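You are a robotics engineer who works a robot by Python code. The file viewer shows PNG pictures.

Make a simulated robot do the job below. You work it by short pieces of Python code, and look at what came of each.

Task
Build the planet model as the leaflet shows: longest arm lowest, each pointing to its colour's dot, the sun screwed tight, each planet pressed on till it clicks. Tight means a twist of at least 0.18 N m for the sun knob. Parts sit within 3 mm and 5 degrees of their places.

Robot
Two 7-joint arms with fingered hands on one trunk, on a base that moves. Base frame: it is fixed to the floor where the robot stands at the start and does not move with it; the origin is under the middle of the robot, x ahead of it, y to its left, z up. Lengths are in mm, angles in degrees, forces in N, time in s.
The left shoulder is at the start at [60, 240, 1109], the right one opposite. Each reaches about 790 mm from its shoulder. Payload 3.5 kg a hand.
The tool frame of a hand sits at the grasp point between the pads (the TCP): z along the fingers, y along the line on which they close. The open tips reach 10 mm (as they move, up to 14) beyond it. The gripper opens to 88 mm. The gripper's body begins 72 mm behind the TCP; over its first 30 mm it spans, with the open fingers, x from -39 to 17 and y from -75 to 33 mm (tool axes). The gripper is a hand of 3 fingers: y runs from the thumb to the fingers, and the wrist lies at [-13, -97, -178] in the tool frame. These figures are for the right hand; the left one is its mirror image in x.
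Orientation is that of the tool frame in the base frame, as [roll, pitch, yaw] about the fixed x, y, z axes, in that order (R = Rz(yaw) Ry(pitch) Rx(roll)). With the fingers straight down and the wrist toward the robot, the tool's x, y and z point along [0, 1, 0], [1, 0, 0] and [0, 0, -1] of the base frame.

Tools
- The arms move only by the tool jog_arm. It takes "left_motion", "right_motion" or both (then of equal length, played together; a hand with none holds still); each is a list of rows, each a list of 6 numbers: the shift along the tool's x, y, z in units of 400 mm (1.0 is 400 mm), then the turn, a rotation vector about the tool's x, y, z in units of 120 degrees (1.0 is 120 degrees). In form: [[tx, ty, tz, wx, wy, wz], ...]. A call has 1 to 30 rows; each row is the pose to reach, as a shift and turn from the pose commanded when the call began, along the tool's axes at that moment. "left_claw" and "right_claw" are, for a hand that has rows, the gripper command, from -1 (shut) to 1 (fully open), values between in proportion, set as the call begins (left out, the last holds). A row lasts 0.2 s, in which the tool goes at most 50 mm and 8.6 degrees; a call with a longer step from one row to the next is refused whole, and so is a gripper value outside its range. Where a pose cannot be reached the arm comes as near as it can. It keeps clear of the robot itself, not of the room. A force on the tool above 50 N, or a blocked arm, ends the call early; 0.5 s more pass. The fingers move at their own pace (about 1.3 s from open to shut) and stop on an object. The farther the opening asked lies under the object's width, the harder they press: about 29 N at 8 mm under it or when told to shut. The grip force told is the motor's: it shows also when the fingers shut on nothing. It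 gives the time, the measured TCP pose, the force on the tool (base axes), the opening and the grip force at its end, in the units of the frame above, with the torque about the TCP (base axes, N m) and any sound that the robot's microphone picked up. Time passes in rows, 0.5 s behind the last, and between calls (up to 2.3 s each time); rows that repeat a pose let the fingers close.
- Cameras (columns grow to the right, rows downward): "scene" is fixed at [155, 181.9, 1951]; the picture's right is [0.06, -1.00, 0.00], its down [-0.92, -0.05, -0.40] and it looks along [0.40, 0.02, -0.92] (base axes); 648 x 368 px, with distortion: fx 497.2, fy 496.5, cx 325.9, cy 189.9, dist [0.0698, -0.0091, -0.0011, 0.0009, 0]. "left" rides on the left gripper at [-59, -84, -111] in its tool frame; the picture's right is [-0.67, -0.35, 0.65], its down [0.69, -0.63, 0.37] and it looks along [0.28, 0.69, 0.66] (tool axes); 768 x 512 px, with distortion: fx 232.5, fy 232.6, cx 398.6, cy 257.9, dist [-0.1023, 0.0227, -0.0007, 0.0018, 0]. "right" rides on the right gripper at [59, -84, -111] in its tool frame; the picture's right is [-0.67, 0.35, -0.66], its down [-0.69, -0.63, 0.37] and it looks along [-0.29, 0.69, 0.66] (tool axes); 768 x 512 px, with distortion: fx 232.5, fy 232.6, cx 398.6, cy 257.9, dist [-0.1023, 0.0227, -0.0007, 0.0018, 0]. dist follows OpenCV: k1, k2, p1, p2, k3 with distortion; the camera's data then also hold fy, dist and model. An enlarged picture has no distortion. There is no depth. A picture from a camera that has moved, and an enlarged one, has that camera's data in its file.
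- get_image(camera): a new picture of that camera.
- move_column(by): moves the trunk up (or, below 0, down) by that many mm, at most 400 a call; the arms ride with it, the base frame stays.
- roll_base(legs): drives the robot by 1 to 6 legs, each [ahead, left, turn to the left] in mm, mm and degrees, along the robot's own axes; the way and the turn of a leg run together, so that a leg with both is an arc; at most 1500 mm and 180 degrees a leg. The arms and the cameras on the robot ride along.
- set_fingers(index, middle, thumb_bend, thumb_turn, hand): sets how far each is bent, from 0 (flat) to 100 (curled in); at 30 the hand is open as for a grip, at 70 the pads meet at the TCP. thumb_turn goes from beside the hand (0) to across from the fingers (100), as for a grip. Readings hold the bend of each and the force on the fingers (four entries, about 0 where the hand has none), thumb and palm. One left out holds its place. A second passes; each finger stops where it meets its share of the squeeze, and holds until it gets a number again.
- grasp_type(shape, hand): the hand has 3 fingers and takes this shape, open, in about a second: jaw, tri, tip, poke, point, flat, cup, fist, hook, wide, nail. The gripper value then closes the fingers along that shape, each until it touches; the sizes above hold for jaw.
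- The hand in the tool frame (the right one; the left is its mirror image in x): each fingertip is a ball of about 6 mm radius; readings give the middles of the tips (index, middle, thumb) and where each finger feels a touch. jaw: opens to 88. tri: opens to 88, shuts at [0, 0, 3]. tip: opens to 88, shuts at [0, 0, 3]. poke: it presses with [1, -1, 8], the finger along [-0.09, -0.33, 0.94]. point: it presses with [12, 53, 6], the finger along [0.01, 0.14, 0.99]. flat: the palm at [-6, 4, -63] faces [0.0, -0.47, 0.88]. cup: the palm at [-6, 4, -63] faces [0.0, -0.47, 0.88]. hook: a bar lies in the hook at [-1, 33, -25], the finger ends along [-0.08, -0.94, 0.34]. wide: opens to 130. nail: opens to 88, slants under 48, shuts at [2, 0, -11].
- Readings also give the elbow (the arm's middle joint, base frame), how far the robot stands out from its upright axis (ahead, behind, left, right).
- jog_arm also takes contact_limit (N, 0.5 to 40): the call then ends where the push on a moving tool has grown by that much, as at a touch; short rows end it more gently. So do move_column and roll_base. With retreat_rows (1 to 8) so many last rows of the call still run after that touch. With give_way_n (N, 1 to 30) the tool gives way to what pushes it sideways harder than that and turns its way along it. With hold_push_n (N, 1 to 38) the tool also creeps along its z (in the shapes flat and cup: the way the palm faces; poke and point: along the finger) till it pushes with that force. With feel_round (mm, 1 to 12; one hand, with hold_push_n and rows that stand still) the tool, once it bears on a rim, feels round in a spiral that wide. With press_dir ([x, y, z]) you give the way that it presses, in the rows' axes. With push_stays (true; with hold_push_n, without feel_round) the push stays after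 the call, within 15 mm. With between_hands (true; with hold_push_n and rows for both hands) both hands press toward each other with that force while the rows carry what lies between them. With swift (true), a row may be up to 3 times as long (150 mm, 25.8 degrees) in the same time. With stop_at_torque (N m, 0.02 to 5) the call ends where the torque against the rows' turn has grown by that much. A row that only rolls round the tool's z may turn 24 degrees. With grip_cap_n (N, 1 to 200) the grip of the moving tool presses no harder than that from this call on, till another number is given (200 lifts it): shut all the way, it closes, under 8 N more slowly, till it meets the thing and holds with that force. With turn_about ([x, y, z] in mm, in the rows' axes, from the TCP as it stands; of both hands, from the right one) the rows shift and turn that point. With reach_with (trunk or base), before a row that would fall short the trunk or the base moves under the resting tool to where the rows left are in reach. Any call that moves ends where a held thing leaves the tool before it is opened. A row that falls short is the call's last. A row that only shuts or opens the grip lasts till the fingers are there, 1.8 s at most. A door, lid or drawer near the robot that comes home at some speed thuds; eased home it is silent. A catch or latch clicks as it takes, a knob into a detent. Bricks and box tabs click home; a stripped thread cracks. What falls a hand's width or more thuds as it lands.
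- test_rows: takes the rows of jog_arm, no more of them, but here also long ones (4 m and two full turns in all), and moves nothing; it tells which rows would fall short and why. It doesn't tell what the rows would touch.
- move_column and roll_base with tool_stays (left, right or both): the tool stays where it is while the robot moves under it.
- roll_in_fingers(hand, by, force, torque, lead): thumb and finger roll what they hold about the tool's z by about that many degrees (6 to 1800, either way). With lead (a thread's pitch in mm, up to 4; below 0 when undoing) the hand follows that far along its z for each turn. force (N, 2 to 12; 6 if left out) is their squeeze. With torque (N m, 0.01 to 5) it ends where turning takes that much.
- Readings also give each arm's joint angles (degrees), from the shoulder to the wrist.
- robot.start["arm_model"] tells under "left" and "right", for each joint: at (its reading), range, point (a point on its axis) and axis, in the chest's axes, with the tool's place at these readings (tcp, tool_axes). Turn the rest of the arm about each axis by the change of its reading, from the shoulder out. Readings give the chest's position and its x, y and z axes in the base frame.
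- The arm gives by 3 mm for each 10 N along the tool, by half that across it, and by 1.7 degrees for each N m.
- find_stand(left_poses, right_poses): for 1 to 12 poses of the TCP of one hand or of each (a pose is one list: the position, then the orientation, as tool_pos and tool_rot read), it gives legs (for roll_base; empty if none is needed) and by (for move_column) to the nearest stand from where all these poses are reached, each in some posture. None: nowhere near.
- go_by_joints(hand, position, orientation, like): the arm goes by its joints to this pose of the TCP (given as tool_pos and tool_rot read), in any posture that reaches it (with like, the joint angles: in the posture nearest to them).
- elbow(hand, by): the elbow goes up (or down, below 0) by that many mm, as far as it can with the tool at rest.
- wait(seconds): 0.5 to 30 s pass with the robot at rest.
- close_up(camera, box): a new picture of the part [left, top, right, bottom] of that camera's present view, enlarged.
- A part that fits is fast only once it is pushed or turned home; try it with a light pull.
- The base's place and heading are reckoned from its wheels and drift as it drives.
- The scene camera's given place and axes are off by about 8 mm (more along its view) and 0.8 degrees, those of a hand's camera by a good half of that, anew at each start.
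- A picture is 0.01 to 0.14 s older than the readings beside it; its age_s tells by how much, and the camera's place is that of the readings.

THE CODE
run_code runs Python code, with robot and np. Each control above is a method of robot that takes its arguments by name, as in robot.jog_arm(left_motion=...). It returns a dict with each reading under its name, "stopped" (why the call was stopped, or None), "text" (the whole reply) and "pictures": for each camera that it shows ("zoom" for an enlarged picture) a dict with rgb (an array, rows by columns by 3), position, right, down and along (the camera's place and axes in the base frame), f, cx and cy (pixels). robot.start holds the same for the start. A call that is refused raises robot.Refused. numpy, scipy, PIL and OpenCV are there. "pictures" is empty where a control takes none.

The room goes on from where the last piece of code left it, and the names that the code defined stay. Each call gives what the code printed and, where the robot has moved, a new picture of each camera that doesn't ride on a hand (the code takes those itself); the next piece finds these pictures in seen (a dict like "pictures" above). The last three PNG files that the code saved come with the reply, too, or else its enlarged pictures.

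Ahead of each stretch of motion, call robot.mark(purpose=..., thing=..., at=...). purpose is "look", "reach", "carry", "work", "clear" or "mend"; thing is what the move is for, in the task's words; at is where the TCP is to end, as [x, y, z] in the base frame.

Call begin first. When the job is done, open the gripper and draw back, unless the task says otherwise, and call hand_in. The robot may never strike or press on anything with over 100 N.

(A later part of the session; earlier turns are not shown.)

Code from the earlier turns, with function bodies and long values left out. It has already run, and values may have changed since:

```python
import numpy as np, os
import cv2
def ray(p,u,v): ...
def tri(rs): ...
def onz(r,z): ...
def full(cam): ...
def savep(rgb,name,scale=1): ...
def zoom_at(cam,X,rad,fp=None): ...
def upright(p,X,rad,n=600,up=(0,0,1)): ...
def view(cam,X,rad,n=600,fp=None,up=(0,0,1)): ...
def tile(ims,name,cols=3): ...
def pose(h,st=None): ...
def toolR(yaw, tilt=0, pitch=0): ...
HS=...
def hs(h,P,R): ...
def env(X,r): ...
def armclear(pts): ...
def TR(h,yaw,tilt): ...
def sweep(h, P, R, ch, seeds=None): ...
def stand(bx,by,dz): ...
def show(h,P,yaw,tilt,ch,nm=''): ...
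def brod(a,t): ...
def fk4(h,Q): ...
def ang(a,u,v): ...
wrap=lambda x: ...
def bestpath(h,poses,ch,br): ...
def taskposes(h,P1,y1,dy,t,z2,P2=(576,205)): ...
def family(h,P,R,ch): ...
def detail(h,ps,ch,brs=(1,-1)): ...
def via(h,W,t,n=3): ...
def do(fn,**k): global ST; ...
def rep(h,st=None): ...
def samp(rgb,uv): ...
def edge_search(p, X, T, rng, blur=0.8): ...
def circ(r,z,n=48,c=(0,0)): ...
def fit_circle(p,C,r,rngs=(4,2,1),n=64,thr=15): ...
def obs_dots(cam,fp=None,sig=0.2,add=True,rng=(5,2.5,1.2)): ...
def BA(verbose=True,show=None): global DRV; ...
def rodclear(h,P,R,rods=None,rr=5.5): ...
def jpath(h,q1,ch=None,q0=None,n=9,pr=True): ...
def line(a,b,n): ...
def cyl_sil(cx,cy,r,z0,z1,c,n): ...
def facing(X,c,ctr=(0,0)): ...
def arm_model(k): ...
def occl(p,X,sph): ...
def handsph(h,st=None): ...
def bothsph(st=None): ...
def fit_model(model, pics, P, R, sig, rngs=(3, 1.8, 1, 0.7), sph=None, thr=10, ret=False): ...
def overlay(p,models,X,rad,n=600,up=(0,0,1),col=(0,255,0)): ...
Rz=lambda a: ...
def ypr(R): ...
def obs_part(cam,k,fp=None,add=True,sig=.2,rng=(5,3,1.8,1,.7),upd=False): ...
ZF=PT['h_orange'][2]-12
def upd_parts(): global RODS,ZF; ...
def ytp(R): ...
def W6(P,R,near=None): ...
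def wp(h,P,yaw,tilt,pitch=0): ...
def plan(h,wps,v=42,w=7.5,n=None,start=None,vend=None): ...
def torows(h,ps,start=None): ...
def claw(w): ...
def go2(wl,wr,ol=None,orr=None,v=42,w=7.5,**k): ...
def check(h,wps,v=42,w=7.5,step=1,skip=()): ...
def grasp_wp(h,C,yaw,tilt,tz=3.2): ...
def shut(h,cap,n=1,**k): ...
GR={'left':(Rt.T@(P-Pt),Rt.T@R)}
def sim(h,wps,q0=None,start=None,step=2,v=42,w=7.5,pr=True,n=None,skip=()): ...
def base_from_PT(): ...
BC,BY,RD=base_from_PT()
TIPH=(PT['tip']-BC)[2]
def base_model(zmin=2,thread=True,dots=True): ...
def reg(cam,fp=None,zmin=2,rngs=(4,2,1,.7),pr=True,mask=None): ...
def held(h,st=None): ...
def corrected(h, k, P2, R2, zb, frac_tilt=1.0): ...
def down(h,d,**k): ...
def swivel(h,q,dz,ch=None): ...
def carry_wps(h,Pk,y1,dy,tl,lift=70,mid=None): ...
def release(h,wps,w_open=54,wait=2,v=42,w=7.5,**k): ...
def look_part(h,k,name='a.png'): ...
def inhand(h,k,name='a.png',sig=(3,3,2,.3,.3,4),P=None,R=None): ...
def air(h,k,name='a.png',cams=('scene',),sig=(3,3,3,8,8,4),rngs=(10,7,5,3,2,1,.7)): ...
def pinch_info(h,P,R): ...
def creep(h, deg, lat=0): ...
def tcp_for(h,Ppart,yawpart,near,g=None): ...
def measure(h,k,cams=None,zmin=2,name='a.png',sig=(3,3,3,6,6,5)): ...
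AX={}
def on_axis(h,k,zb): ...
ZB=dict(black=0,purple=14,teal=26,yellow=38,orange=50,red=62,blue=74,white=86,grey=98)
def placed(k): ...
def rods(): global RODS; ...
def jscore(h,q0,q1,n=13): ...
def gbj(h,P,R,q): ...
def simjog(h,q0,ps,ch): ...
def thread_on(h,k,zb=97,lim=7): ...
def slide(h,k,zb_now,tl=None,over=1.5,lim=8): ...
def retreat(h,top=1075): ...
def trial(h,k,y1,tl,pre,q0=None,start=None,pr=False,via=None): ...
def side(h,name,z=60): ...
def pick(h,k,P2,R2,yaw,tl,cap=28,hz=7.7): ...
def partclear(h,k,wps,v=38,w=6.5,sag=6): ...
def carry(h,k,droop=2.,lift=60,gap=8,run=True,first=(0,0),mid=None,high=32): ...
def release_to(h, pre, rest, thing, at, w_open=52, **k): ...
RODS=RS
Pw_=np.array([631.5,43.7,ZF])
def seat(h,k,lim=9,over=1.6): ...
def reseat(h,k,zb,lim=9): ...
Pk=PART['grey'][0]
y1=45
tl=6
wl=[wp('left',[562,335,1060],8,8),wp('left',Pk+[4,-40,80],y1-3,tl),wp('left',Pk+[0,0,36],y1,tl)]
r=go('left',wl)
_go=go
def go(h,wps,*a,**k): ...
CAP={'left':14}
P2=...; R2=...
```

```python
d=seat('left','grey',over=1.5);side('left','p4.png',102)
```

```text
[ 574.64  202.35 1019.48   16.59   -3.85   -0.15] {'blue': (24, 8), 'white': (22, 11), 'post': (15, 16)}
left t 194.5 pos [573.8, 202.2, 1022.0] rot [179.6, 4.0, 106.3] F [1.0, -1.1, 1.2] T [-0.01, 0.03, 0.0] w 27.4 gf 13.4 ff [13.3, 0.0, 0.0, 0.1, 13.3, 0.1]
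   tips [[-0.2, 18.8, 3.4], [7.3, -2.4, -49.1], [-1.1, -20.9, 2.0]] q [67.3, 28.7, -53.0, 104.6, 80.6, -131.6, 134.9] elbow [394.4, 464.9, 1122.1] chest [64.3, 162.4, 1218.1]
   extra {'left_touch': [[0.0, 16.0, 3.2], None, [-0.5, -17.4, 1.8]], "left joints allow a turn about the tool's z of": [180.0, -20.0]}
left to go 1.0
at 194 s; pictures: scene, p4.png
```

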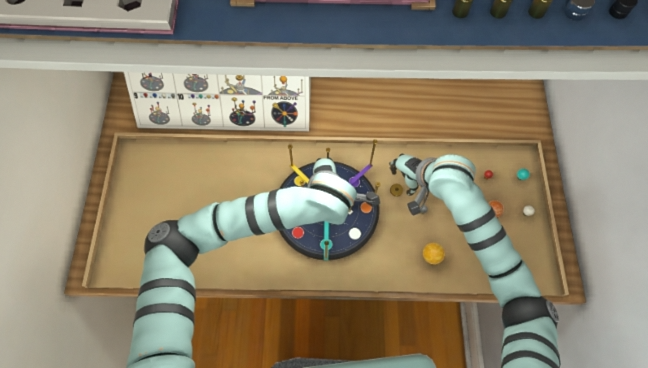

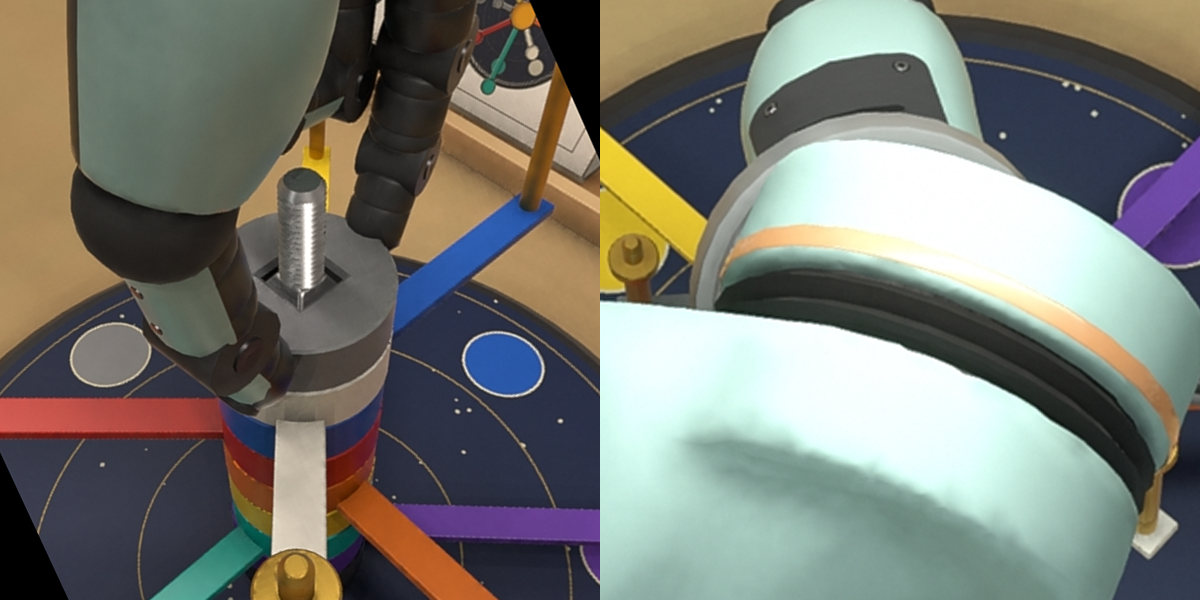

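```python
placed('grey')
pre=retreat('left',1066)
wl=pre+[wp('left',[600,400,1075],-30,10)]
q,e,w_=sim('left',wl,step=4)
c=e[0]+e[1]@[-59,-84,-111];print('cam',c)
if w_[0]>20:
    robot.mark(purpose='clear',thing='grey arm',at=[600,400,1075])
    r=release('left',wl,w_open=48);rep('left')
def washer_model(c):
    E=[];X,T=circ(15,7.6,56);f=facing(X,c);E.append((X[f<0],T[f<0],1.))
    X,T=circ(14.85,7.85,56);f=facing(X,c);E.append((X[f>.05],T[f>.05],.4))
    X,T=circ(15,.3,56);f=facing(X,c);E.append((X[f>.05],T[f>.05],.7))
    E+=cyl_sil(0,0,15,1.5,6.5,c,3);X,T=circ(4.5,8,24);E.append((X,T,1.));return E
fp=full('right');z=zoom_at('right',Pw_+[0,0,4],28,fp)
P2,R2,info,sd=fit_model(washer_model,[z],Pw_,np.eye(3),[5,5,2.5,.05,.05,.05],rngs=(5,3,2,1,.7),sph=bothsph());print(P2,info,sd)
tile([overlay(z,[(washer_model,P2,R2)],P2+[0,0,4],25,600),view('left',BC+[0,0,90],70,600)],'p5.png')
```

```text
[ 573.  205. 1034.] 16 [  68.   30.  -52.  105.   83. -133.  135.] [ 398.  467. 1130.] 115 31
   [ 582.  304. 1074.] -4 [  56.   45.  -31.  113.   84. -114.   92.] [ 351.  559. 1116.] 71 31
   [ 599.  394. 1075.] -28 [  47.   50.  -14.   99.  101. -101.   42.] [ 314.  597. 1107.] 62 45
   [ 600.  400. 1075.] -30 [  47.   50.  -14.   97.  103. -102.   39.] [ 313.  598. 1107.] 62 47
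10 rows; arm,joint,hand,J6 [ 62.  28.  89. 101.] {'blue': (28, 8), 'white': (28, 12), 'grey': (22, 16), 'post': (16, 16), 'red': (38, 16), 'yellow': (37, 15)}
cam [ 507.84  408.37 1194.56]
left t 199.1 pos [600.6, 398.7, 1072.9] rot [179.9, 10.0, 60.0] F [-0.2, 0.1, -0.2] T [-0.03, 0.02, 0.01] w 48.5 gf 0.0 ff [0.0, 0.0, 0.0, 0.0, 0.1, 0.0]
   tips [[-0.2, 30.5, 4.4], [7.8, -3.0, -38.8], [0.0, -30.7, 3.0]] q [46.7, 50.6, -14.0, 98.5, 102.4, -101.3, 39.9] elbow [312.8, 600.7, 1105.2] chest [63.1, 163.9, 1218.4]
   extra {"left joints allow a turn about the tool's z of": [80.0, -130.0]}
[632.96  44.69 887.28] [(105, 88)] [0.31 0.05 0.45 0.05 0.05 0.05]
at 199 s; pictures: scene, p5.png
```

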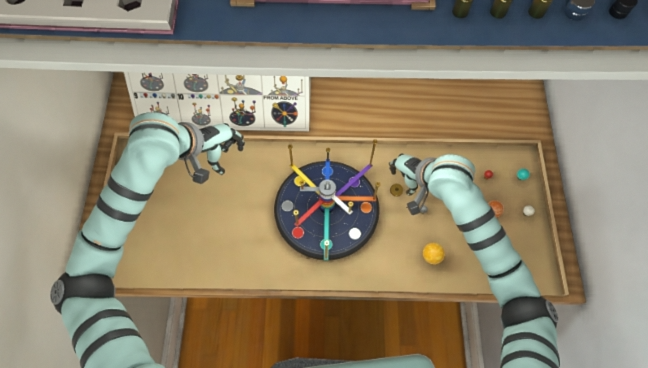

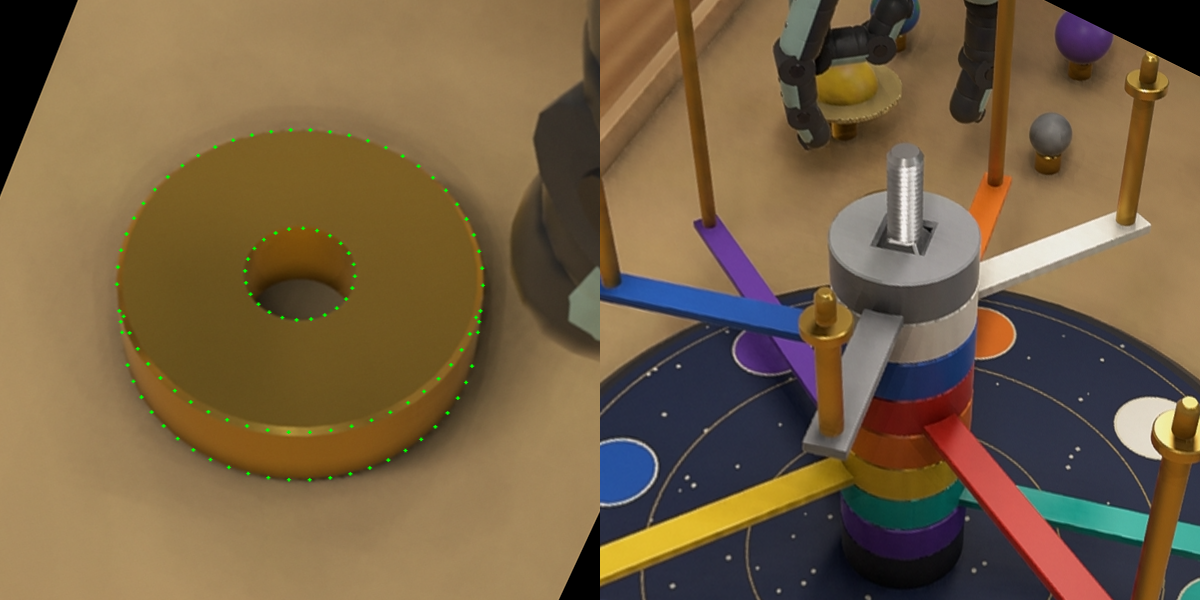

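```python
robot.mark(purpose='reach',thing='brass washer',at=(P2+[0,0,9.5]).tolist())
g=grasp_wp('right',P2+[0,0,6.2],35,0,tz=2.8)
r=go('right',[g+[0,0,16,0,0,0],g],w_open=42,v=10,contact_limit=2.5);rep('right')
r=shut('right',12,n=4);rep('right')
fp=full('right');z=zoom_at('right',P2+[0,0,4],28,fp)
P3,R3,info,sd=fit_model(washer_model,[z],P2,np.eye(3),[3,3,2,.3,.3,.05],rngs=(4,3,2,1,.7),sph=bothsph());print(P3,info,sd)
Pt,Rt=pose('right');GR['right']=(Rt.T@(P3-Pt),Rt.T@R3);print('mid in tool',Rt.T@(P3+[0,0,4]-Pt))
tile([overlay(z,[(washer_model,P3,R3)],P3+[0,0,4],28,600),view('left',P3+[0,0,10],35,600)],'p6.png')
```

```text
STOPPED: stopped in row 7 (right hand): the force on the tool changed by as much as was asked; the commanded pose now lies on the row's line, as far along as the tool got
right t 201.8 pos [634.0, 45.0, 896.8] rot [-179.9, -0.1, 125.1] F [-0.2, 0.3, 1.2] T [0.03, -0.01, 0.02] w 41.9 gf 0.1 ff [0.9, 0.2, 0.0, 0.0, 0.0, 0.0]
   tips [[0.0, 27.3, 3.8], [-6.7, -3.1, -40.1], [0.3, -27.9, 1.3]] q [41.6, 25.7, -26.0, 85.3, 64.1, -82.4, 23.2] elbow [319.3, -166.9, 1018.0] chest [62.9, 164.2, 1218.4]
   extra {'right_touch': [[3.1, 30.1, 10.0], None, None], "right joints allow a turn about the tool's z of": [140.0, -80.0], 'stopped in row 7 (right hand)': "the force on the tool changed by as much as was asked; the commanded pose now lies on the row's line, as far along as the tool got"}
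right t 204.1 pos [633.9, 44.6, 897.2] rot [-180.0, -0.1, 125.1] F [0.0, -0.3, 1.4] T [0.04, -0.02, 0.02] w 21.1 gf 7.3 ff [7.4, 0.0, 0.0, 0.0, 6.4, 0.0]
   tips [[0.3, 16.8, 4.7], [-6.4, -1.9, -49.5], [-0.7, -19.1, 3.0]] q [41.6, 25.7, -26.0, 85.3, 64.1, -82.4, 23.2] elbow [319.3, -166.9, 1018.0] chest [62.7, 164.0, 1218.4]
   extra {'left_mean force': [0.19, 0.13, 0.07], 'right_mean force': [0.59, 0.43, 1.86], 'right_touch': [[1.4, 14.9, 4.7], None, [1.2, -15.3, 2.4]], "right joints allow a turn about the tool's z of": [140.0, -80.0]}
[631.97  47.61 888.34] [(77, 61)] [0.48 0.1  0.53 0.29 0.28 0.05]
mid in tool [3.56 0.15 4.87]
at 204 s; pictures: scene, p6.png
```

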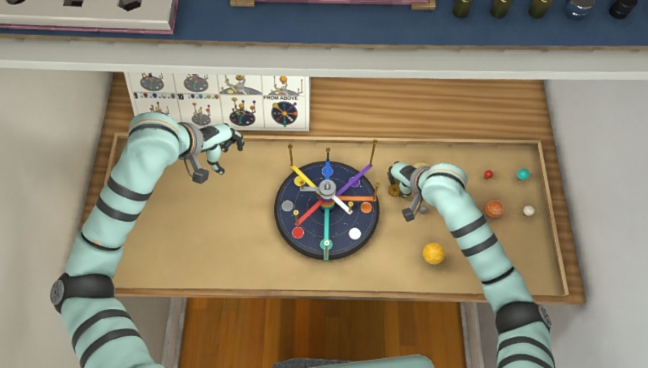

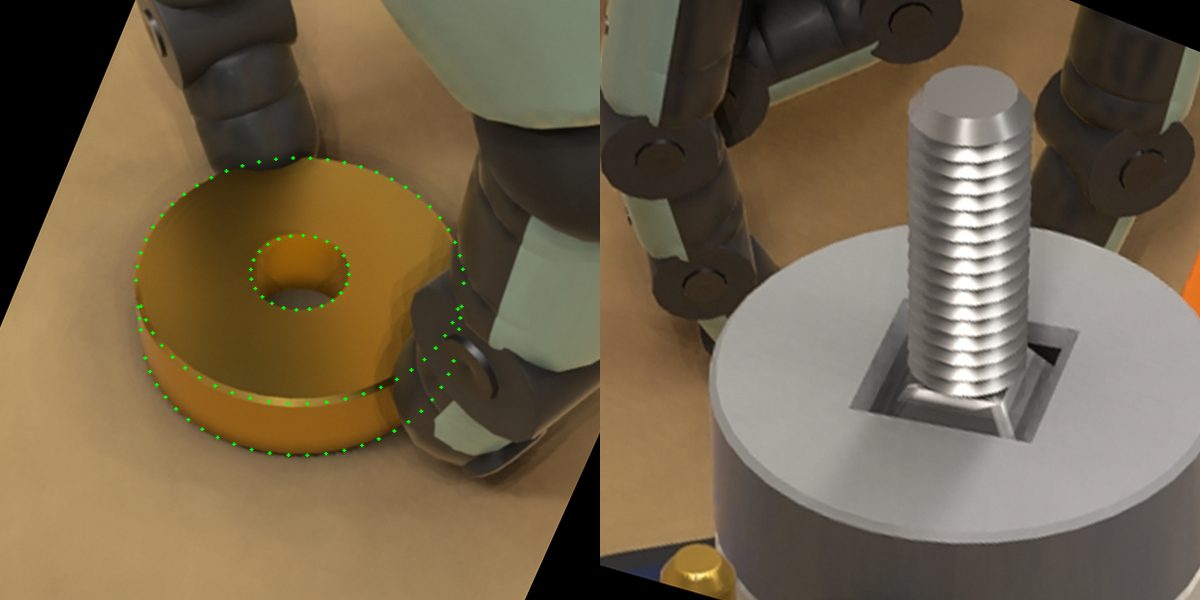

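```python
ZB['washer']=110;Pt,Rt=pose('right');a0=W6(Pt,Rt)
g=tcp_for('right',BC+[0,0,TIPH+7],-10,25)
wr=[a0+[0,0,14,0,0,0],a0+[-2,0,110,-1,0,0],np.r_[608,95,1076,30,0,0],np.r_[g[:3]+[2,-12,12],g[3:]],g];print(g)
sim('right',wr,step=40)
robot.mark(purpose='carry',thing='brass washer',at=(g[:3]-[0,0,29]).tolist())
r=go('right',wr,v=36,w=6,grip_cap_n=10);rep('right')
def measure_m(h,model,cams,rad,zc,name,zmin=112,sig=(3,3,3,5,5,.05),mask_r=18):
    P,R=held(h);pics=[];sp=bothsph()
    for cam in cams:
        adj,fp,zb_,pb=reg(cam,zmin=zmin,mask=(np.array([P+[0,0,zc]]),np.array([float(mask_r)])))
        if cam==h: Pb,Rb=pb
        pics.append(adj(zoom_at(cam,P+[0,0,zc],rad,fp)))
    P2,R2,info,sd=fit_model(model,pics,P,R,list(sig),rngs=(5,3.5,2.5,1.5,1,.7),sph=sp)
    print('offset from axis',(P2-BC)[:2],'bottom above base',round(P2[2]-BC[2],2),'tilt',ypr(R2)[1:],info,'sd',sd)
    tile([overlay(p,[(model,P2,R2),(base_model(zmin,dots=False),BC,Rz(BY))],P2+[0,0,zc],rad,520) for p in pics],name)
    Rd=Rb@Rz(BY).T;Pr=Pb+Rd@(P2-BC);Rr=Rd@R2;Pt,Rt=pose(h);GR[h]=(Rt.T@(Pr-Pt),Rt.T@Rr);AX[h]=(Pb,ypr(Rb)[0]);print('in tool',GR[h][0])
    return P2,R2
P2,R2=measure_m('right',washer_model,('right','left','scene'),30,0,'p7.png')
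```

```text
[ 574.28  200.7  1058.25   25.1     0.14   -0.06]
   [634.  45. 910.] 35 [ 43.  26. -26.  85.  65. -84.  24.] [ 323. -167. 1021.] 59 49
   [ 574.  201. 1058.] 25 [  65.   16.  -38.   96.   72. -116.   77.] [ 392.  -82. 1095.] 84 39
10 rows; arm,joint,hand,J6 [58. 39. 85. 84.] {'orange': (19, 16), 'purple': (24, 8), 'blue': (40, 15), 'white': (23, 16), 'post': (19, 15), 'grey': (41, 15)}
STOPPED: stopped in row 11 (right hand): the held thing left the tool; the commanded pose is now the measured one
right t 206.7 pos [579.9, 180.5, 1070.0] rot [179.9, 0.0, 115.3] F [0.2, 0.0, 0.5] T [0.02, -0.01, -0.04] w 6.4 gf 0.1 ff [0.0, 0.1, 0.0, 0.0, 0.0, 0.0]
   tips [[1.6, 10.3, 4.1], [-7.6, -3.2, -40.1], [0.2, -11.4, 3.4]] q [64.9, 19.5, -36.6, 99.1, 76.3, -117.3, 77.5] elbow [396.1, -98.6, 1102.0] chest [64.0, 163.6, 1219.3]
   extra {"right joints allow a turn about the tool's z of": [60.0, -120.0], 'stopped in row 11 (right hand)': 'the held thing left the tool; the commanded pose is now the measured one'}
reg right d [2.05 0.68 1.3 ] axis top d [1.99 0.7  1.3 ] [-0.11 -0.02  0.01] [(144, 121)] [0.12 0.1  0.37]
reg left d [-0.59 -0.16  0.59] axis top d [-0.69 -0.15  0.59] [-0.04 -0.04  0.01] [(158, 134)] [0.12 0.26 0.38]
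reg scene d [-0.05  0.14 -0.01] axis top d [-0.05  0.13 -0.01] [ 0. -0. -0.] [(125, 115)] [0.24 0.14 0.48]
offset from axis [  6.86 -18.83] bottom above base 149.97 tilt [-10.85   6.72] [(35, 14), (16, 10), (10, 5)] sd [0.25 0.13 0.13 0.72 1.59 0.05]
in tool [4.07 3.91 8.2 ]
at 207 s; pictures: scene, p7.png
```

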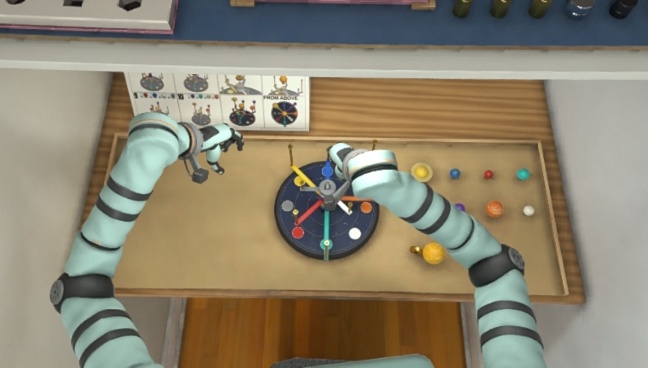

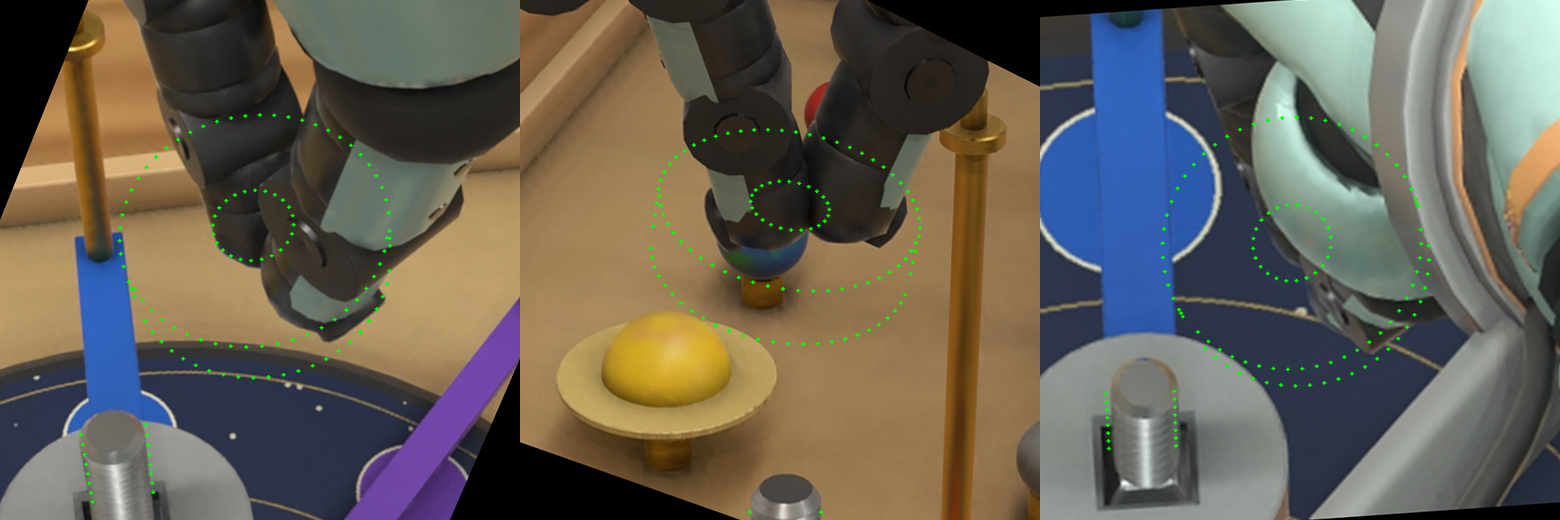

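```python
print([l for l in r['text'].split('\n') if not l.startswith(('left_','right_'))])
fs=full('scene');fl1=full('left');fr1=full('right')
C=onz(ray(fs,422,251),ZF+15);print(C)
tile([view('scene',C,60,600,fp=fs,up=(1,0,0)),view('left',C,60,600,fp=fl1),view('right',C,60,600,fp=fr1)],'p8.png')
tile([fl1['rgb'],fr1['rgb']],'p9.png')
```

```text
['clock: 206.7', "right joints allow a turn about the tool's z of: [60.0, -120.0]", 'trunk travel left (down, up): [-295.0, 160.0]', 'robot x, y, heading: [66.9, 166.6, 0.0]', 'stands out: [576.0, 251.0, 515.0, 328.0]', 'chest position: [64.0, 163.6, 1219.3]', 'chest axes: [[0.9974, 0.0015, -0.0723], [-0.0016, 1.0, 0.0], [0.0723, 0.0001, 0.9974]]', 'stopped in row 11 (right hand): the held thing left the tool; the commanded pose is now the measured one']
[483.71 -10.62 902.69]
at 207 s; pictures: p8.png, p9.png
```

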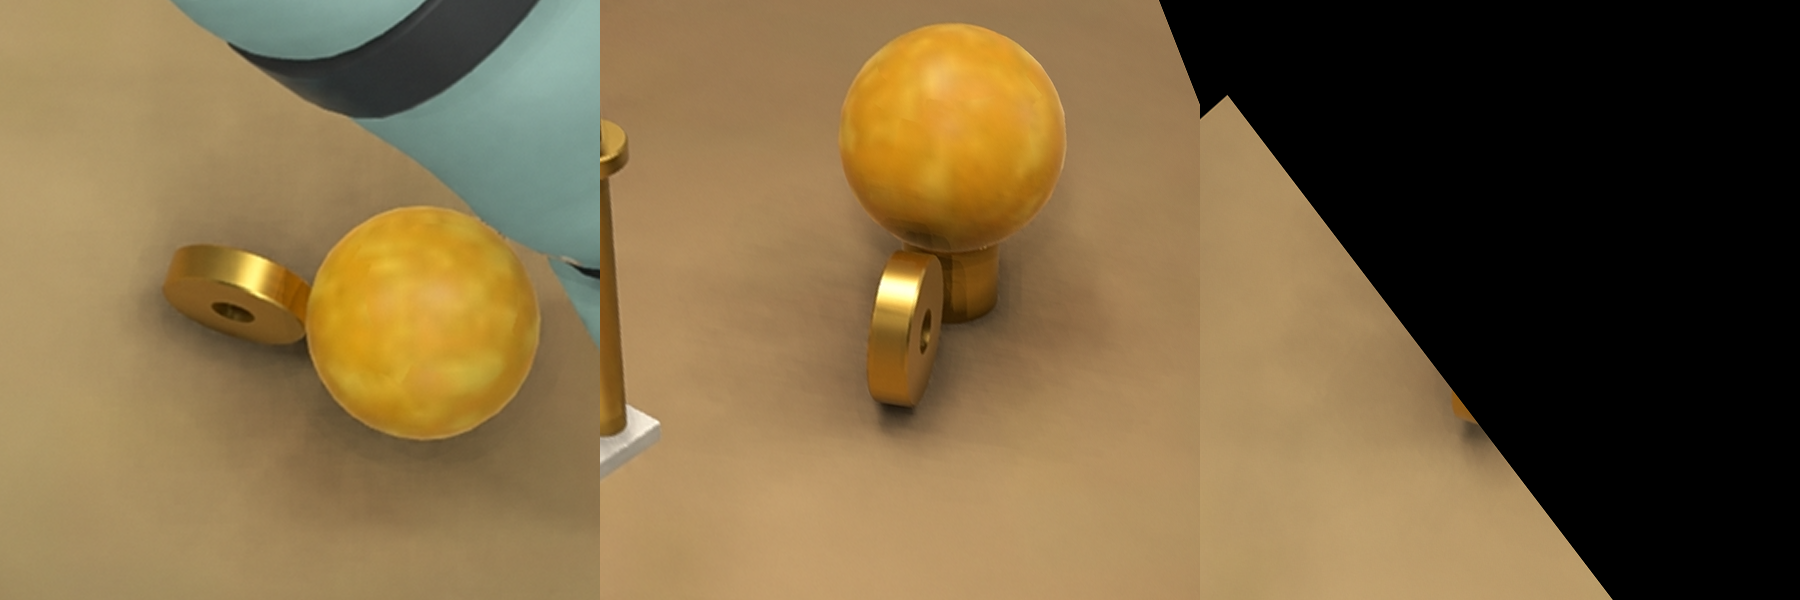

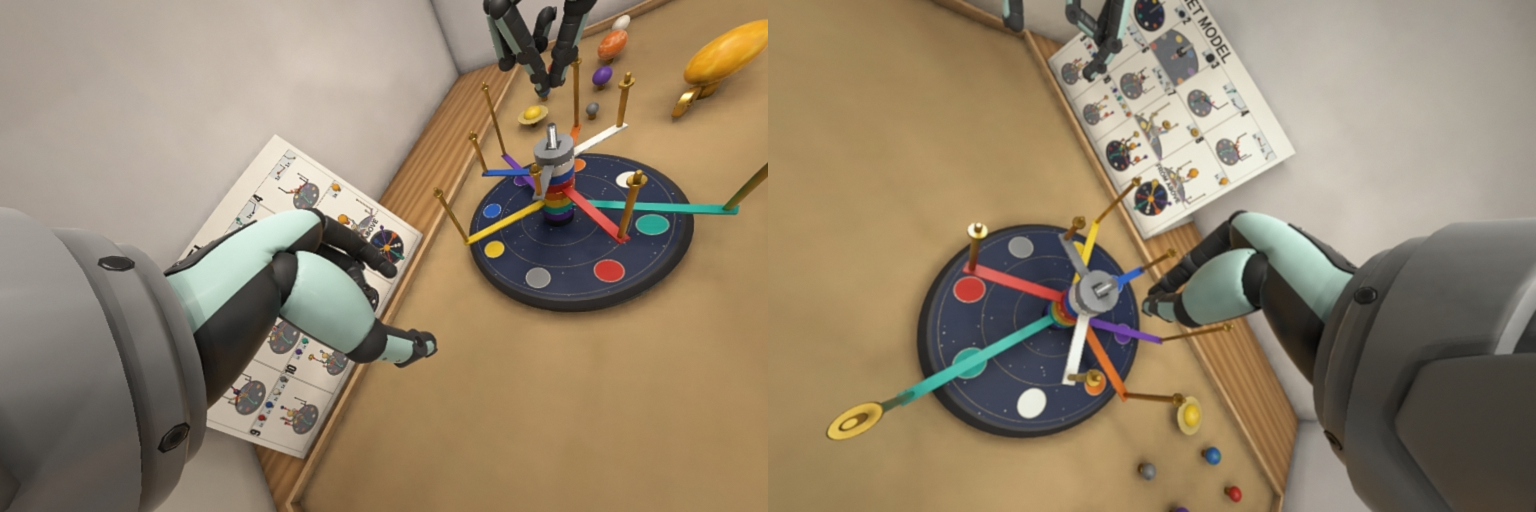

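```python
fs=full('scene');fl1=full('left')
va=view('scene',C,60,600,fp=fs,up=(1,0,0));vb=view('left',C,60,600,fp=fl1)
Xh,e=tri([ray(va,233,312),ray(vb,326,331)]);print('hole face centre',Xh,e)
Xs,e=tri([ray(va,424,322),ray(vb,352,137)]);print('sun',Xs,e,Xs[2]-ZF)
def sph_model(r,c0=(0,0,0),n=48):
    c0=np.array(c0,float)
    def m(c):
        d=c-c0;D=np.linalg.norm(d);d=d/D;a=np.cross(d,[0.3,0.1,1]);a/=np.linalg.norm(a);b=np.cross(d,a);t=np.arange(n)*2*np.pi/n;rr=r*np.sqrt(1-(r/D)**2)
        return [(c0+d*r*r/D+rr*(np.cos(t)[:,None]*a+np.sin(t)[:,None]*b),-np.sin(t)[:,None]*a+np.cos(t)[:,None]*b,1.)]
    return m
za_,zb_=zoom_at('scene',C,50,fs),zoom_at('left',C,50,fl1)
best=None
for yaw in(150,160,170):
    n=Rz(yaw)@[1,0,0];R0=np.stack([np.cross([0,0,1],n),[0,0,1],n],1)
    P3,R3,info,sd=fit_model(washer_model,[za_,zb_],Xh-8*n,R0,[3,3,3,6,6,12],rngs=(4,3,2,1,.7));print(P3+4*R3[:,2],R3[:,2],info)
    if best is None or sum(i[1] for i in info)>best[0]: best=(sum(i[1] for i in info),P3,R3)
_,P3,R3=best
tile([overlay(z,[(washer_model,P3,R3),(sph_model(22.5),Xs,np.eye(3))],C,55,600) for z in(za_,zb_)],'p10.png')
```

```text
hole face centre [479.47   3.33 904.75] [0.23, 0.23]
sun [472.31 -30.43 928.4 ] [0.21, 0.21] 40.7108877144027
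[483.19   2.09 904.77] [-0.95  0.31  0.01] [(98, 74), (102, 68)]
[483.19   2.06 904.74] [-0.95  0.31  0.01] [(97, 72), (107, 71)]
[483.2    2.07 904.74] [-0.95  0.31  0.01] [(97, 73), (108, 70)]
at 207 s; pictures: p10.png
```

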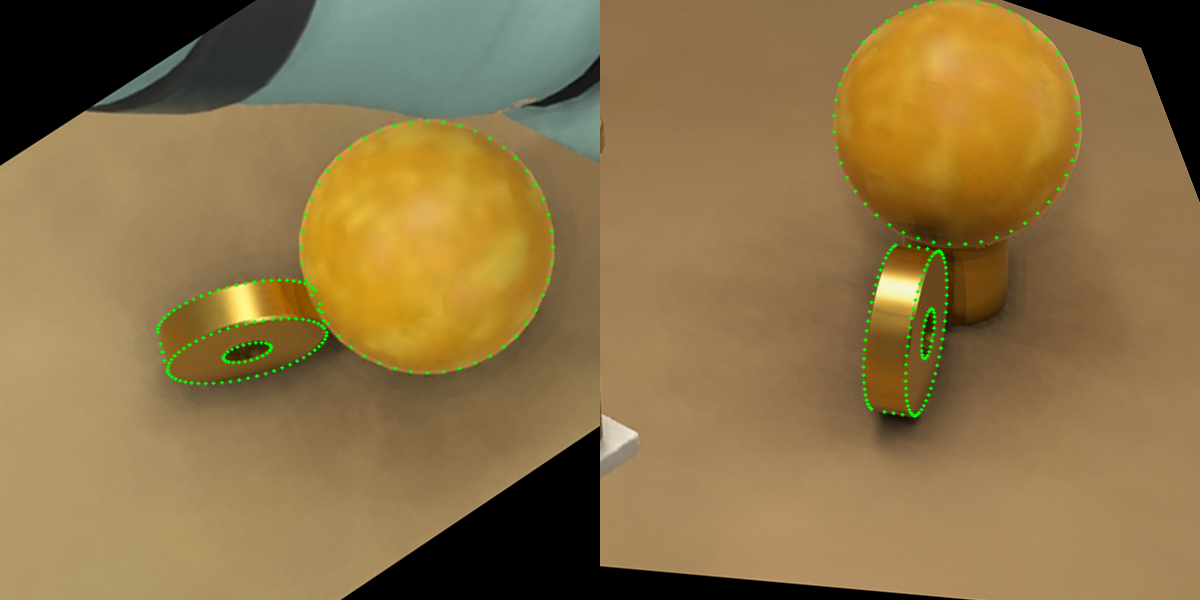

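```python
Wc=P3+4*R3[:,2];wy=np.degrees(np.arctan2(-R3[1,2],-R3[0,2]));print(Wc,wy)
SUN=Xs.copy()
def wgrasp(Wc,wy):
    left=Rz(wy)@[0,1,0];c=Wc+4.9*left+[0,0,7];R=toolR(wy,-25,0);return np.r_[c-R@[0,-0.4,3.2],wy,-25,0],R
g,Rg=wgrasp(Wc,wy)
hov=g.copy();hov[:3]-=Rg[:,2]*40
wr=[np.r_[520,60,1062,5,-10,0],hov+[0,0,40,2,2,0],hov]
q,e,w_=sim('right',wr,step=2);q,e,w_=sim('right',[g],q,e,step=9)
X,rr_=hs('right',g[:3],Rg);print('sun clear',(np.linalg.norm(X-SUN,axis=1)-rr_-22.5).round())
lay=np.r_[492,52,ZF+22,wy,0,32]
q,e,w_=sim('right',[g+[3,10,12,0,3,3],lay+[0,0,8,0,0,-3],lay],q,e,step=2)
```

```text
[483.19   2.06 904.74] -18.241626864072373
   [ 574.  168. 1070.] 24 [  64.   21.  -37.  101.   77. -119.   80.] [ 394. -108. 1101.] 75 43
   [ 540.   97. 1067.] 14 [  61.   31.  -39.  116.   87. -135.  101.] [ 382. -163. 1103.] 101 28
   [ 513.   50. 1057.] 1 [  67.   41.  -51.  123.  102. -149.  130.] [ 385. -198. 1146.] 84 15
   [ 495.   29. 1022.] -11 [  77.   44.  -71.  122.  112. -153.  155.] [ 398. -193. 1193.] 88 11
   [491.  24. 960.] -18 [  76.   38.  -81.  115.  111. -154.  162.] [ 403. -170. 1172.] 111 10
   [491.  24. 951.] -18 [  75.   37.  -81.  114.  110. -154.  162.] [ 402. -168. 1164.] 113 10
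10 rows; arm,joint,hand,J6 [ 75.  10. 102. 119.] {'white': (16, 16), 'post': (32, 15), 'orange': (8, 15), 'teal': (23, 13)}
   [489.  20. 941.] -18 [  73.   37.  -80.  114.  107. -154.  162.] [ 398. -173. 1154.] 109 10
   [486.   8. 915.] -18 [  66.   38.  -79.  113.  100. -153.  158.] [ 384. -184. 1125.] 98 11
3 rows; arm,joint,hand,J6 [ 98.  10. 259. 153.] {'teal': (27, 13)}
sun clear [138. 106.  81.  61.  51.  44.  51.  39.  39.  23.  50.  39.  27. 128. 125.  22.  21.]
   [487.  14. 923.] -18 [  67.   38.  -77.  113.  101. -152.  157.] [ 385. -184. 1128.] 98 12
   [490.  34. 926.] -18 [  60.   38.  -64.  112.   97. -143.  146.] [ 370. -194. 1104.] 88 21
   [492.  48. 923.] -18 [  53.   38.  -53.  110.   94. -132.  134.] [ 351. -204. 1079.] 79 32
   [492.  52. 915.] -18 [  51.   37.  -48.  104.   99. -127.  125.] [ 345. -203. 1069.] 80 37
   [492.  52. 910.] -18 [  50.   36.  -48.  102.   99. -126.  124.] [ 344. -202. 1067.] 82 38
8 rows; arm,joint,hand,J6 [ 78.  12. 225. 126.] {'teal': (32, 13), 'white': (23, 13)}
at 207 s; pictures: none, as the robot has not moved
```

```python
import inspect
print(Wc, wy)
rep('right')
```

```text
[483.19   2.06 904.74] -18.241626864072373
right t 206.7 pos [579.9, 180.5, 1070.0] rot [179.9, 0.0, 115.3] F [0.2, 0.0, 0.5] T [0.02, -0.01, -0.04] w 6.4 gf 0.1 ff [0.0, 0.1, 0.0, 0.0, 0.0, 0.0]
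   tips [[1.6, 10.3, 4.1], [-7.6, -3.2, -40.1], [0.2, -11.4, 3.4]] q [64.9, 19.5, -36.6, 99.1, 76.3, -117.3, 77.5] elbow [396.1, -98.6, 1102.0] chest [64.0, 163.6, 1219.3]
   extra {"right joints allow a turn about the tool's z of": [60.0, -120.0], 'stopped in row 11 (right hand)': 'the held thing left the tool; the commanded pose is now the measured one'}
at 207 s; pictures: none, as the robot has not moved
```

```python
vs=[]
for cam in ['scene','left','right']:
    fp=full(cam)
    try:
        z=zoom_at(cam,(Wc+SUN)/2,60,fp)
        vs.append(upright(z,(Wc+SUN)/2,55,520,(0,0,1) if cam!='scene' else (1,0,0)))
    except Exception as e: print(cam,e)
tile(vs,'c86_w.png')
savep(full('scene'),'c86_scene.png')
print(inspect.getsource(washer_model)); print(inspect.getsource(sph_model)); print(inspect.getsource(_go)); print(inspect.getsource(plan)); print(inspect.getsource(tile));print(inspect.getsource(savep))
print(RODS)
```

```text
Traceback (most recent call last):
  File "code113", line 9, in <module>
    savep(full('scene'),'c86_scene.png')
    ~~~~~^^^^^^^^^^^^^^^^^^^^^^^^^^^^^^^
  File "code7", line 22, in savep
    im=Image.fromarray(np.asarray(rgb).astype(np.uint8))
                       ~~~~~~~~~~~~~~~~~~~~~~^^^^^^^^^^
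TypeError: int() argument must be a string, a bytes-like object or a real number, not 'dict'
at 207 s; pictures: c86_w.png
```

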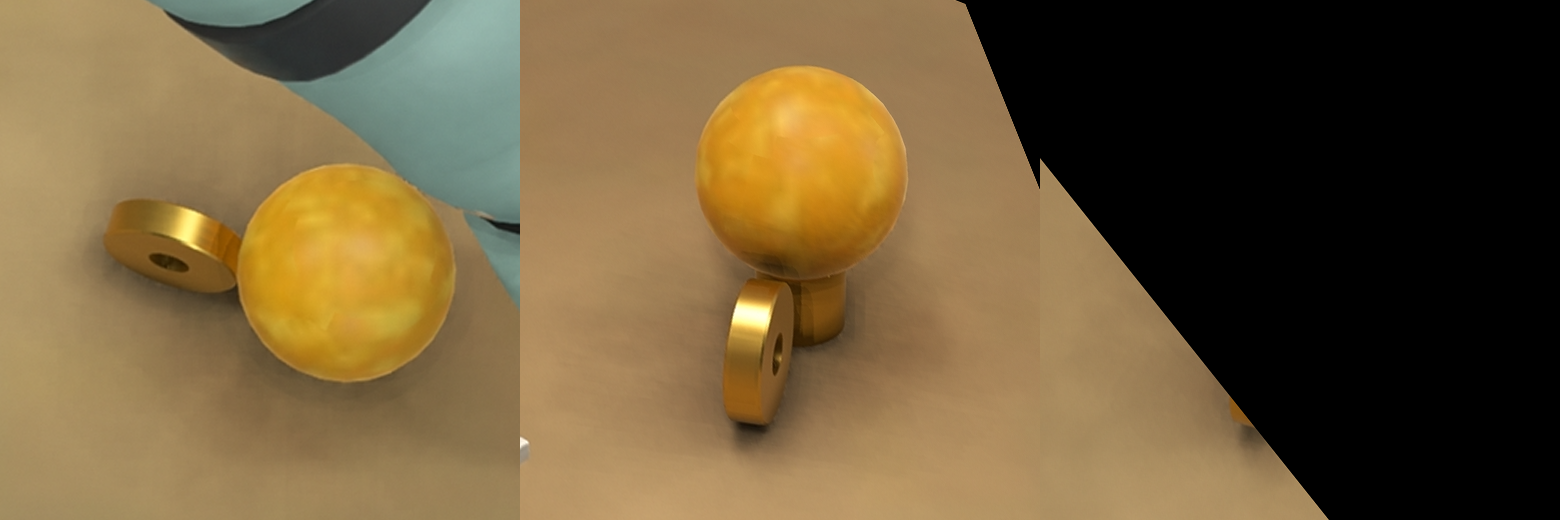

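```python
savep(cv2.resize(full('scene')['rgb'],None,fx=2,fy=2,interpolation=cv2.INTER_CUBIC),'c87_scene.png')
print(RODS); print(HS)
```

```text
{'teal': array([ 445.02,  198.52,  936.53, 1046.53]), 'blue': array([ 650.83,  207.34,  984.53, 1046.53]), 'white': array([ 528.61,  155.74,  996.53, 1046.53]), 'orange': array([ 577.32,  101.1 ,  960.53, 1046.53]), 'red': array([ 506.23,  265.19,  972.53, 1046.53]), 'purple': array([ 676.42,  109.  ,  924.53, 1046.53]), 'grey': array([ 570.63,  256.95, 1008.53, 1046.53]), 'yellow': array([ 651.  ,  289.1 ,  948.53, 1046.53]), 'post': array([ 572.9 ,  204.  ,  910.53, 1042.4 ,    5.  ])}
[[ -13.  -97. -178.   48.]
 [ -13.  -75. -149.   45.]
 [ -13.  -58. -126.   42.]
 [  -8.  -35.  -96.   28.]
 [  -5.  -12.  -82.   22.]
 [  -4.    8.  -72.   20.]
 [  10.   28.  -55.   11.]
 [ -14.   28.  -55.   11.]
 [   8.   38.  -25.    9.]
 [ -12.   30.  -30.   10.]
 [   3.  -32.  -65.   16.]
 [   2.  -38.  -40.   12.]
 [   1.  -33.  -18.    9.]
 [  59.  -84. -111.   25.]
 [  35.  -72. -118.   14.]
 [   0.   28.    3.    7.]
 [   0.  -28.    3.    7.]]
at 207 s; pictures: c87_scene.png
```

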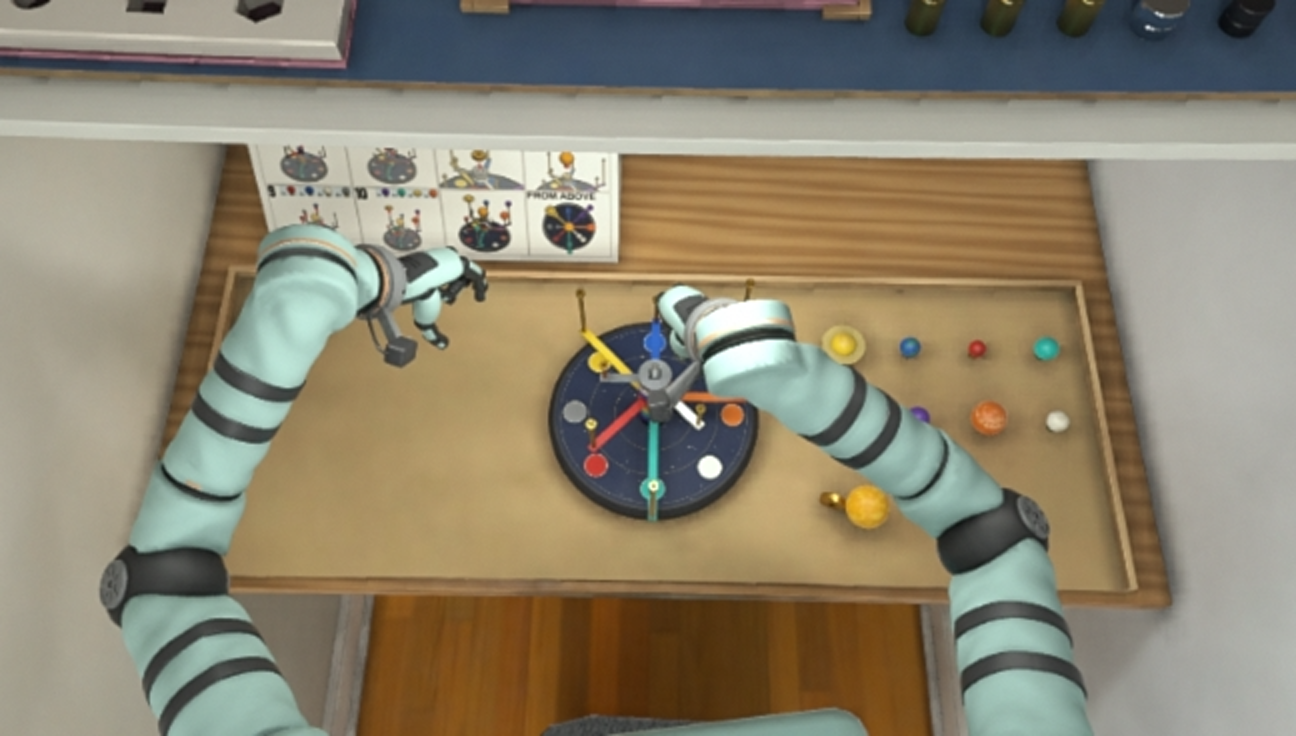

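```python
def wgrasp(Wc,wy,tl=-22):
    left=Rz(wy)@[0,1,0];c=Wc+4.0*left+[0,0,6];R=toolR(wy,tl,0);return np.r_[c-R@[0,-0.4,3.2],wy,tl,0],R
g,Rg=wgrasp(Wc,wy)
hov=g.copy();hov[:3]-=Rg[:,2]*42
print(g,hov)
def sunclear(h,w):
    X,r=hs(h,w[:3],toolR(*w[3:]));X=X.copy()
    d=np.linalg.norm(X-SUN,axis=1)-r-22.5;return d.round()
print(sunclear('right',g))
wr=[np.r_[535,85,1075,10,-8,0],np.r_[hov[:3]+[6,4,62],wy+6,-18,0],hov]
q,ep,w_=sim('right',wr)
lay=np.r_[492,52,ZF+22,wy,0,32]
q2,ep2,w2=sim('right',[g],q0=q,start=ep)
q3,ep3,w3=sim('right',[g+np.r_[-Rg[:,2]*22,0,0,0],lay+[0,0,14,0,0,-4],lay],q0=q2,start=ep2)
```

```text
[485.2    6.87 913.7  -18.24 -22.     0.  ] [490.12  21.82 952.64 -18.24 -22.     0.  ]
[135. 103.  78.  58.  47.  40.  48.  35.  37.  21.  48.  36.  26. 125. 122.  21.  21.]
   [ 575.  169. 1071.] 24 [  64.   21.  -37.  101.   77. -119.   80.] [ 394. -107. 1103.] 73 43
   [ 544.  101. 1075.] 14 [  63.   30.  -39.  115.   88. -137.  102.] [ 387. -157. 1111.] 92 27
   [ 518.   56. 1064.] 1 [  68.   40.  -50.  122.  102. -148.  129.] [ 388. -194. 1151.] 88 16
   [ 498.   27. 1022.] -11 [  74.   44.  -67.  123.  109. -152.  152.] [ 392. -201. 1182.] 80 12
   [490.  22. 961.] -18 [  73.   40.  -77.  117.  107. -153.  161.] [ 396. -183. 1161.] 98 11
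   [490.  22. 953.] -18 [  72.   39.  -78.  116.  107. -153.  161.] [ 395. -181. 1156.] 101 11
10 rows; arm,joint,hand,J6 [ 73.  11. 100. 119.] {'white': (18, 16), 'post': (33, 15), 'orange': (14, 15), 'teal': (29, 13)}
   [489.  18. 942.] -18 [  70.   39.  -77.  116.  104. -153.  160.] [ 390. -184. 1144.] 97 11
   [485.   7. 914.] -18 [  63.   39.  -75.  115.   95. -151.  156.] [ 375. -194. 1114.] 88 13
3 rows; arm,joint,hand,J6 [ 88.  11. 257. 151.] {'teal': (33, 13)}
   [487.  11. 926.] -18 [  66.   39.  -76.  116.   99. -152.  158.] [ 381. -191. 1126.] 91 12
   [491.  38. 932.] -18 [  61.   38.  -65.  114.   97. -144.  149.] [ 372. -193. 1107.] 90 20
   [492.  49. 929.] -18 [  54.   38.  -53.  111.   94. -133.  135.] [ 353. -204. 1082.] 79 31
   [492.  52. 916.] -18 [  51.   37.  -48.  104.   99. -127.  125.] [ 346. -203. 1070.] 80 37
   [492.  52. 910.] -18 [  50.   36.  -48.  102.   99. -126.  124.] [ 344. -201. 1066.] 82 38
8 rows; arm,joint,hand,J6 [ 77.  12. 220. 126.] {'teal': (27, 13), 'white': (23, 13)}
at 207 s; pictures: none, as the robot has not moved
```

```python
robot.mark(purpose='mend',thing='brass washer (dropped, standing on edge)',at=[float(x) for x in g[:3]])
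r=go('right',wr,w_open=26)
rep('right')
def wmodel_edge(c): return washer_model(c)
# washer pose: local z along face normal
def wpose(Wc,wy):
    n=Rz(wy)@[1,0,0];R=np.c_[Rz(wy)@[0,1,0],[0,0,1],n];return Wc-4*n,R
vs=[]
for cam in ['scene','left','right']:
    fp=full(cam)
    z=zoom_at(cam,Wc+[0,0,15],55,fp)
    vs.append(upright(z,Wc+[0,0,15],50,520,(0,0,1) if cam!='scene' else (1,0,0)))
tile(vs,'c89_w.png')
```

```text
right t 209.9 pos [488.7, 22.1, 953.4] rot [179.7, 22.2, 71.6] F [-0.3, -0.9, 0.1] T [0.01, -0.01, -0.01] w 26.1 gf 0.1 ff [0.0, 0.0, 0.1, 0.0, 0.0, 0.0]
   tips [[0.0, 18.2, 3.3], [-7.6, -3.2, -40.1], [-0.2, -18.7, 2.3]] q [85.1, 40.6, -91.4, 117.2, 102.1, -134.2, 156.8] elbow [406.7, -168.3, 1218.5] chest [63.5, 165.2, 1218.8]
   extra {"right joints allow a turn about the tool's z of": [10.0, -170.0]}
at 210 s; pictures: scene, c89_w.png
```

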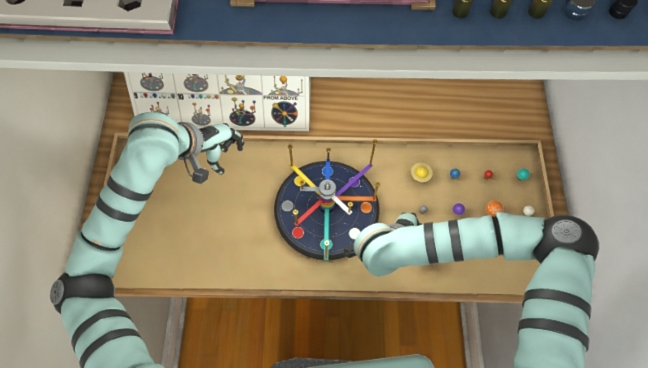

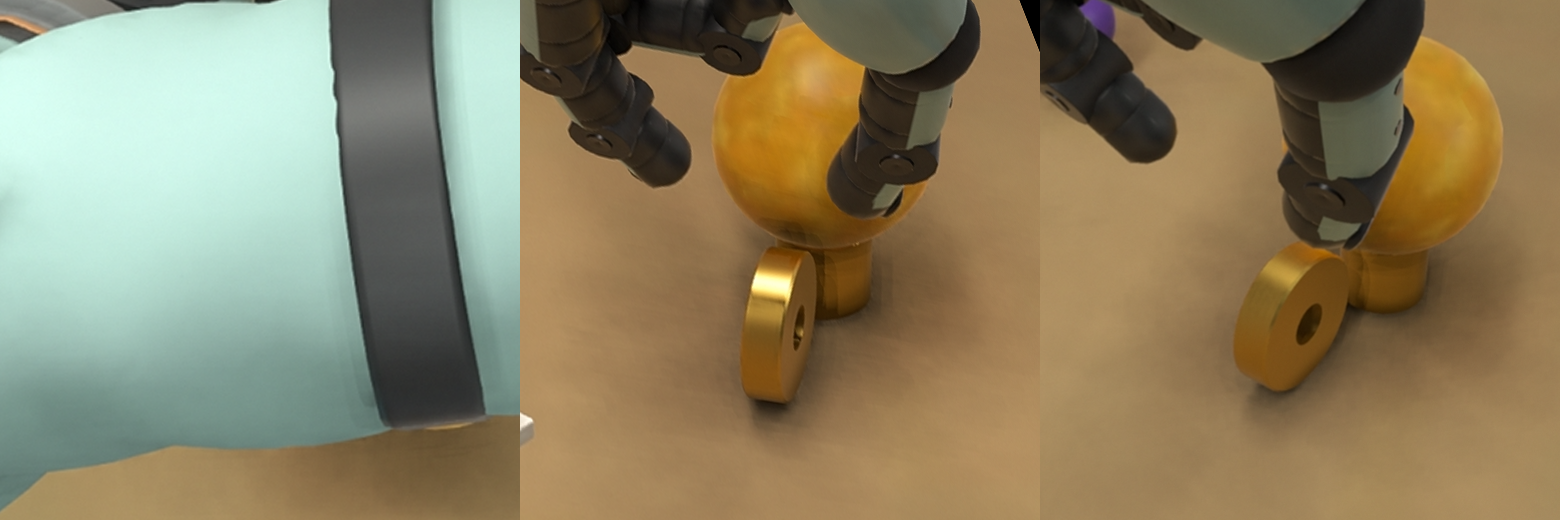

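```python
def washer2(c):
    # two-sided model, origin at centre
    E=[]
    s=1 if c[2]>0 else -1
    X,T=circ(15,3.7*s,56);f=facing(X,c);E.append((X[f<0],T[f<0],1.))
    X,T=circ(14.85,3.85*s,56);f=facing(X,c);E.append((X[f>.05],T[f>.05],.4))
    X,T=circ(15,-3.7*s,56);f=facing(X,c);E.append((X[f>.05],T[f>.05],.8))
    E+=cyl_sil(0,0,15,-2.5,2.5,c,3);X,T=circ(4.5,4*s,24);E.append((X,T,1.));return E
Rw=wpose(Wc,wy)[1]
pr_=zoom_at('right',Wc,28);pl_=zoom_at('left',Wc,28)
for pics in ([pr_],[pl_],[pr_,pl_]):
    P2,R2,info,sd=fit_model(washer2,pics,Wc,Rw,[3,3,1.5,.5,.5,5],rngs=(4,3,2,1,.7))
    print(P2,np.degrees(np.arctan2(R2[1,2],R2[0,2])),R2[:,2],info,sd)
    if len(pics)==1 and pics[0] is pr_: Pw_,Rw_=P2,R2
tile([overlay(pr_,[(washer2,Pw_,Rw_)],Pw_,26,520),overlay(pl_,[(washer2,P2,R2)],P2,26,520)],'c90_w.png')
```

```text
[484.94   0.92 903.63] -17.705836083258824 [ 0.95 -0.3   0.  ] [(99, 89)] [0.18 0.52 0.51 0.49 0.33 0.39]
[483.2    1.04 903.71] -18.068760084855914 [ 0.95 -0.31 -0.  ] [(106, 78)] [0.08 1.23 0.87 0.48 0.28 0.21]
[483.52   5.75 907.31] -17.292585328109983 [ 0.95 -0.3   0.01] [(88, 52), (103, 70)] [0.03 0.23 0.17 0.48 0.27 0.25]
at 210 s; pictures: c90_w.png
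```

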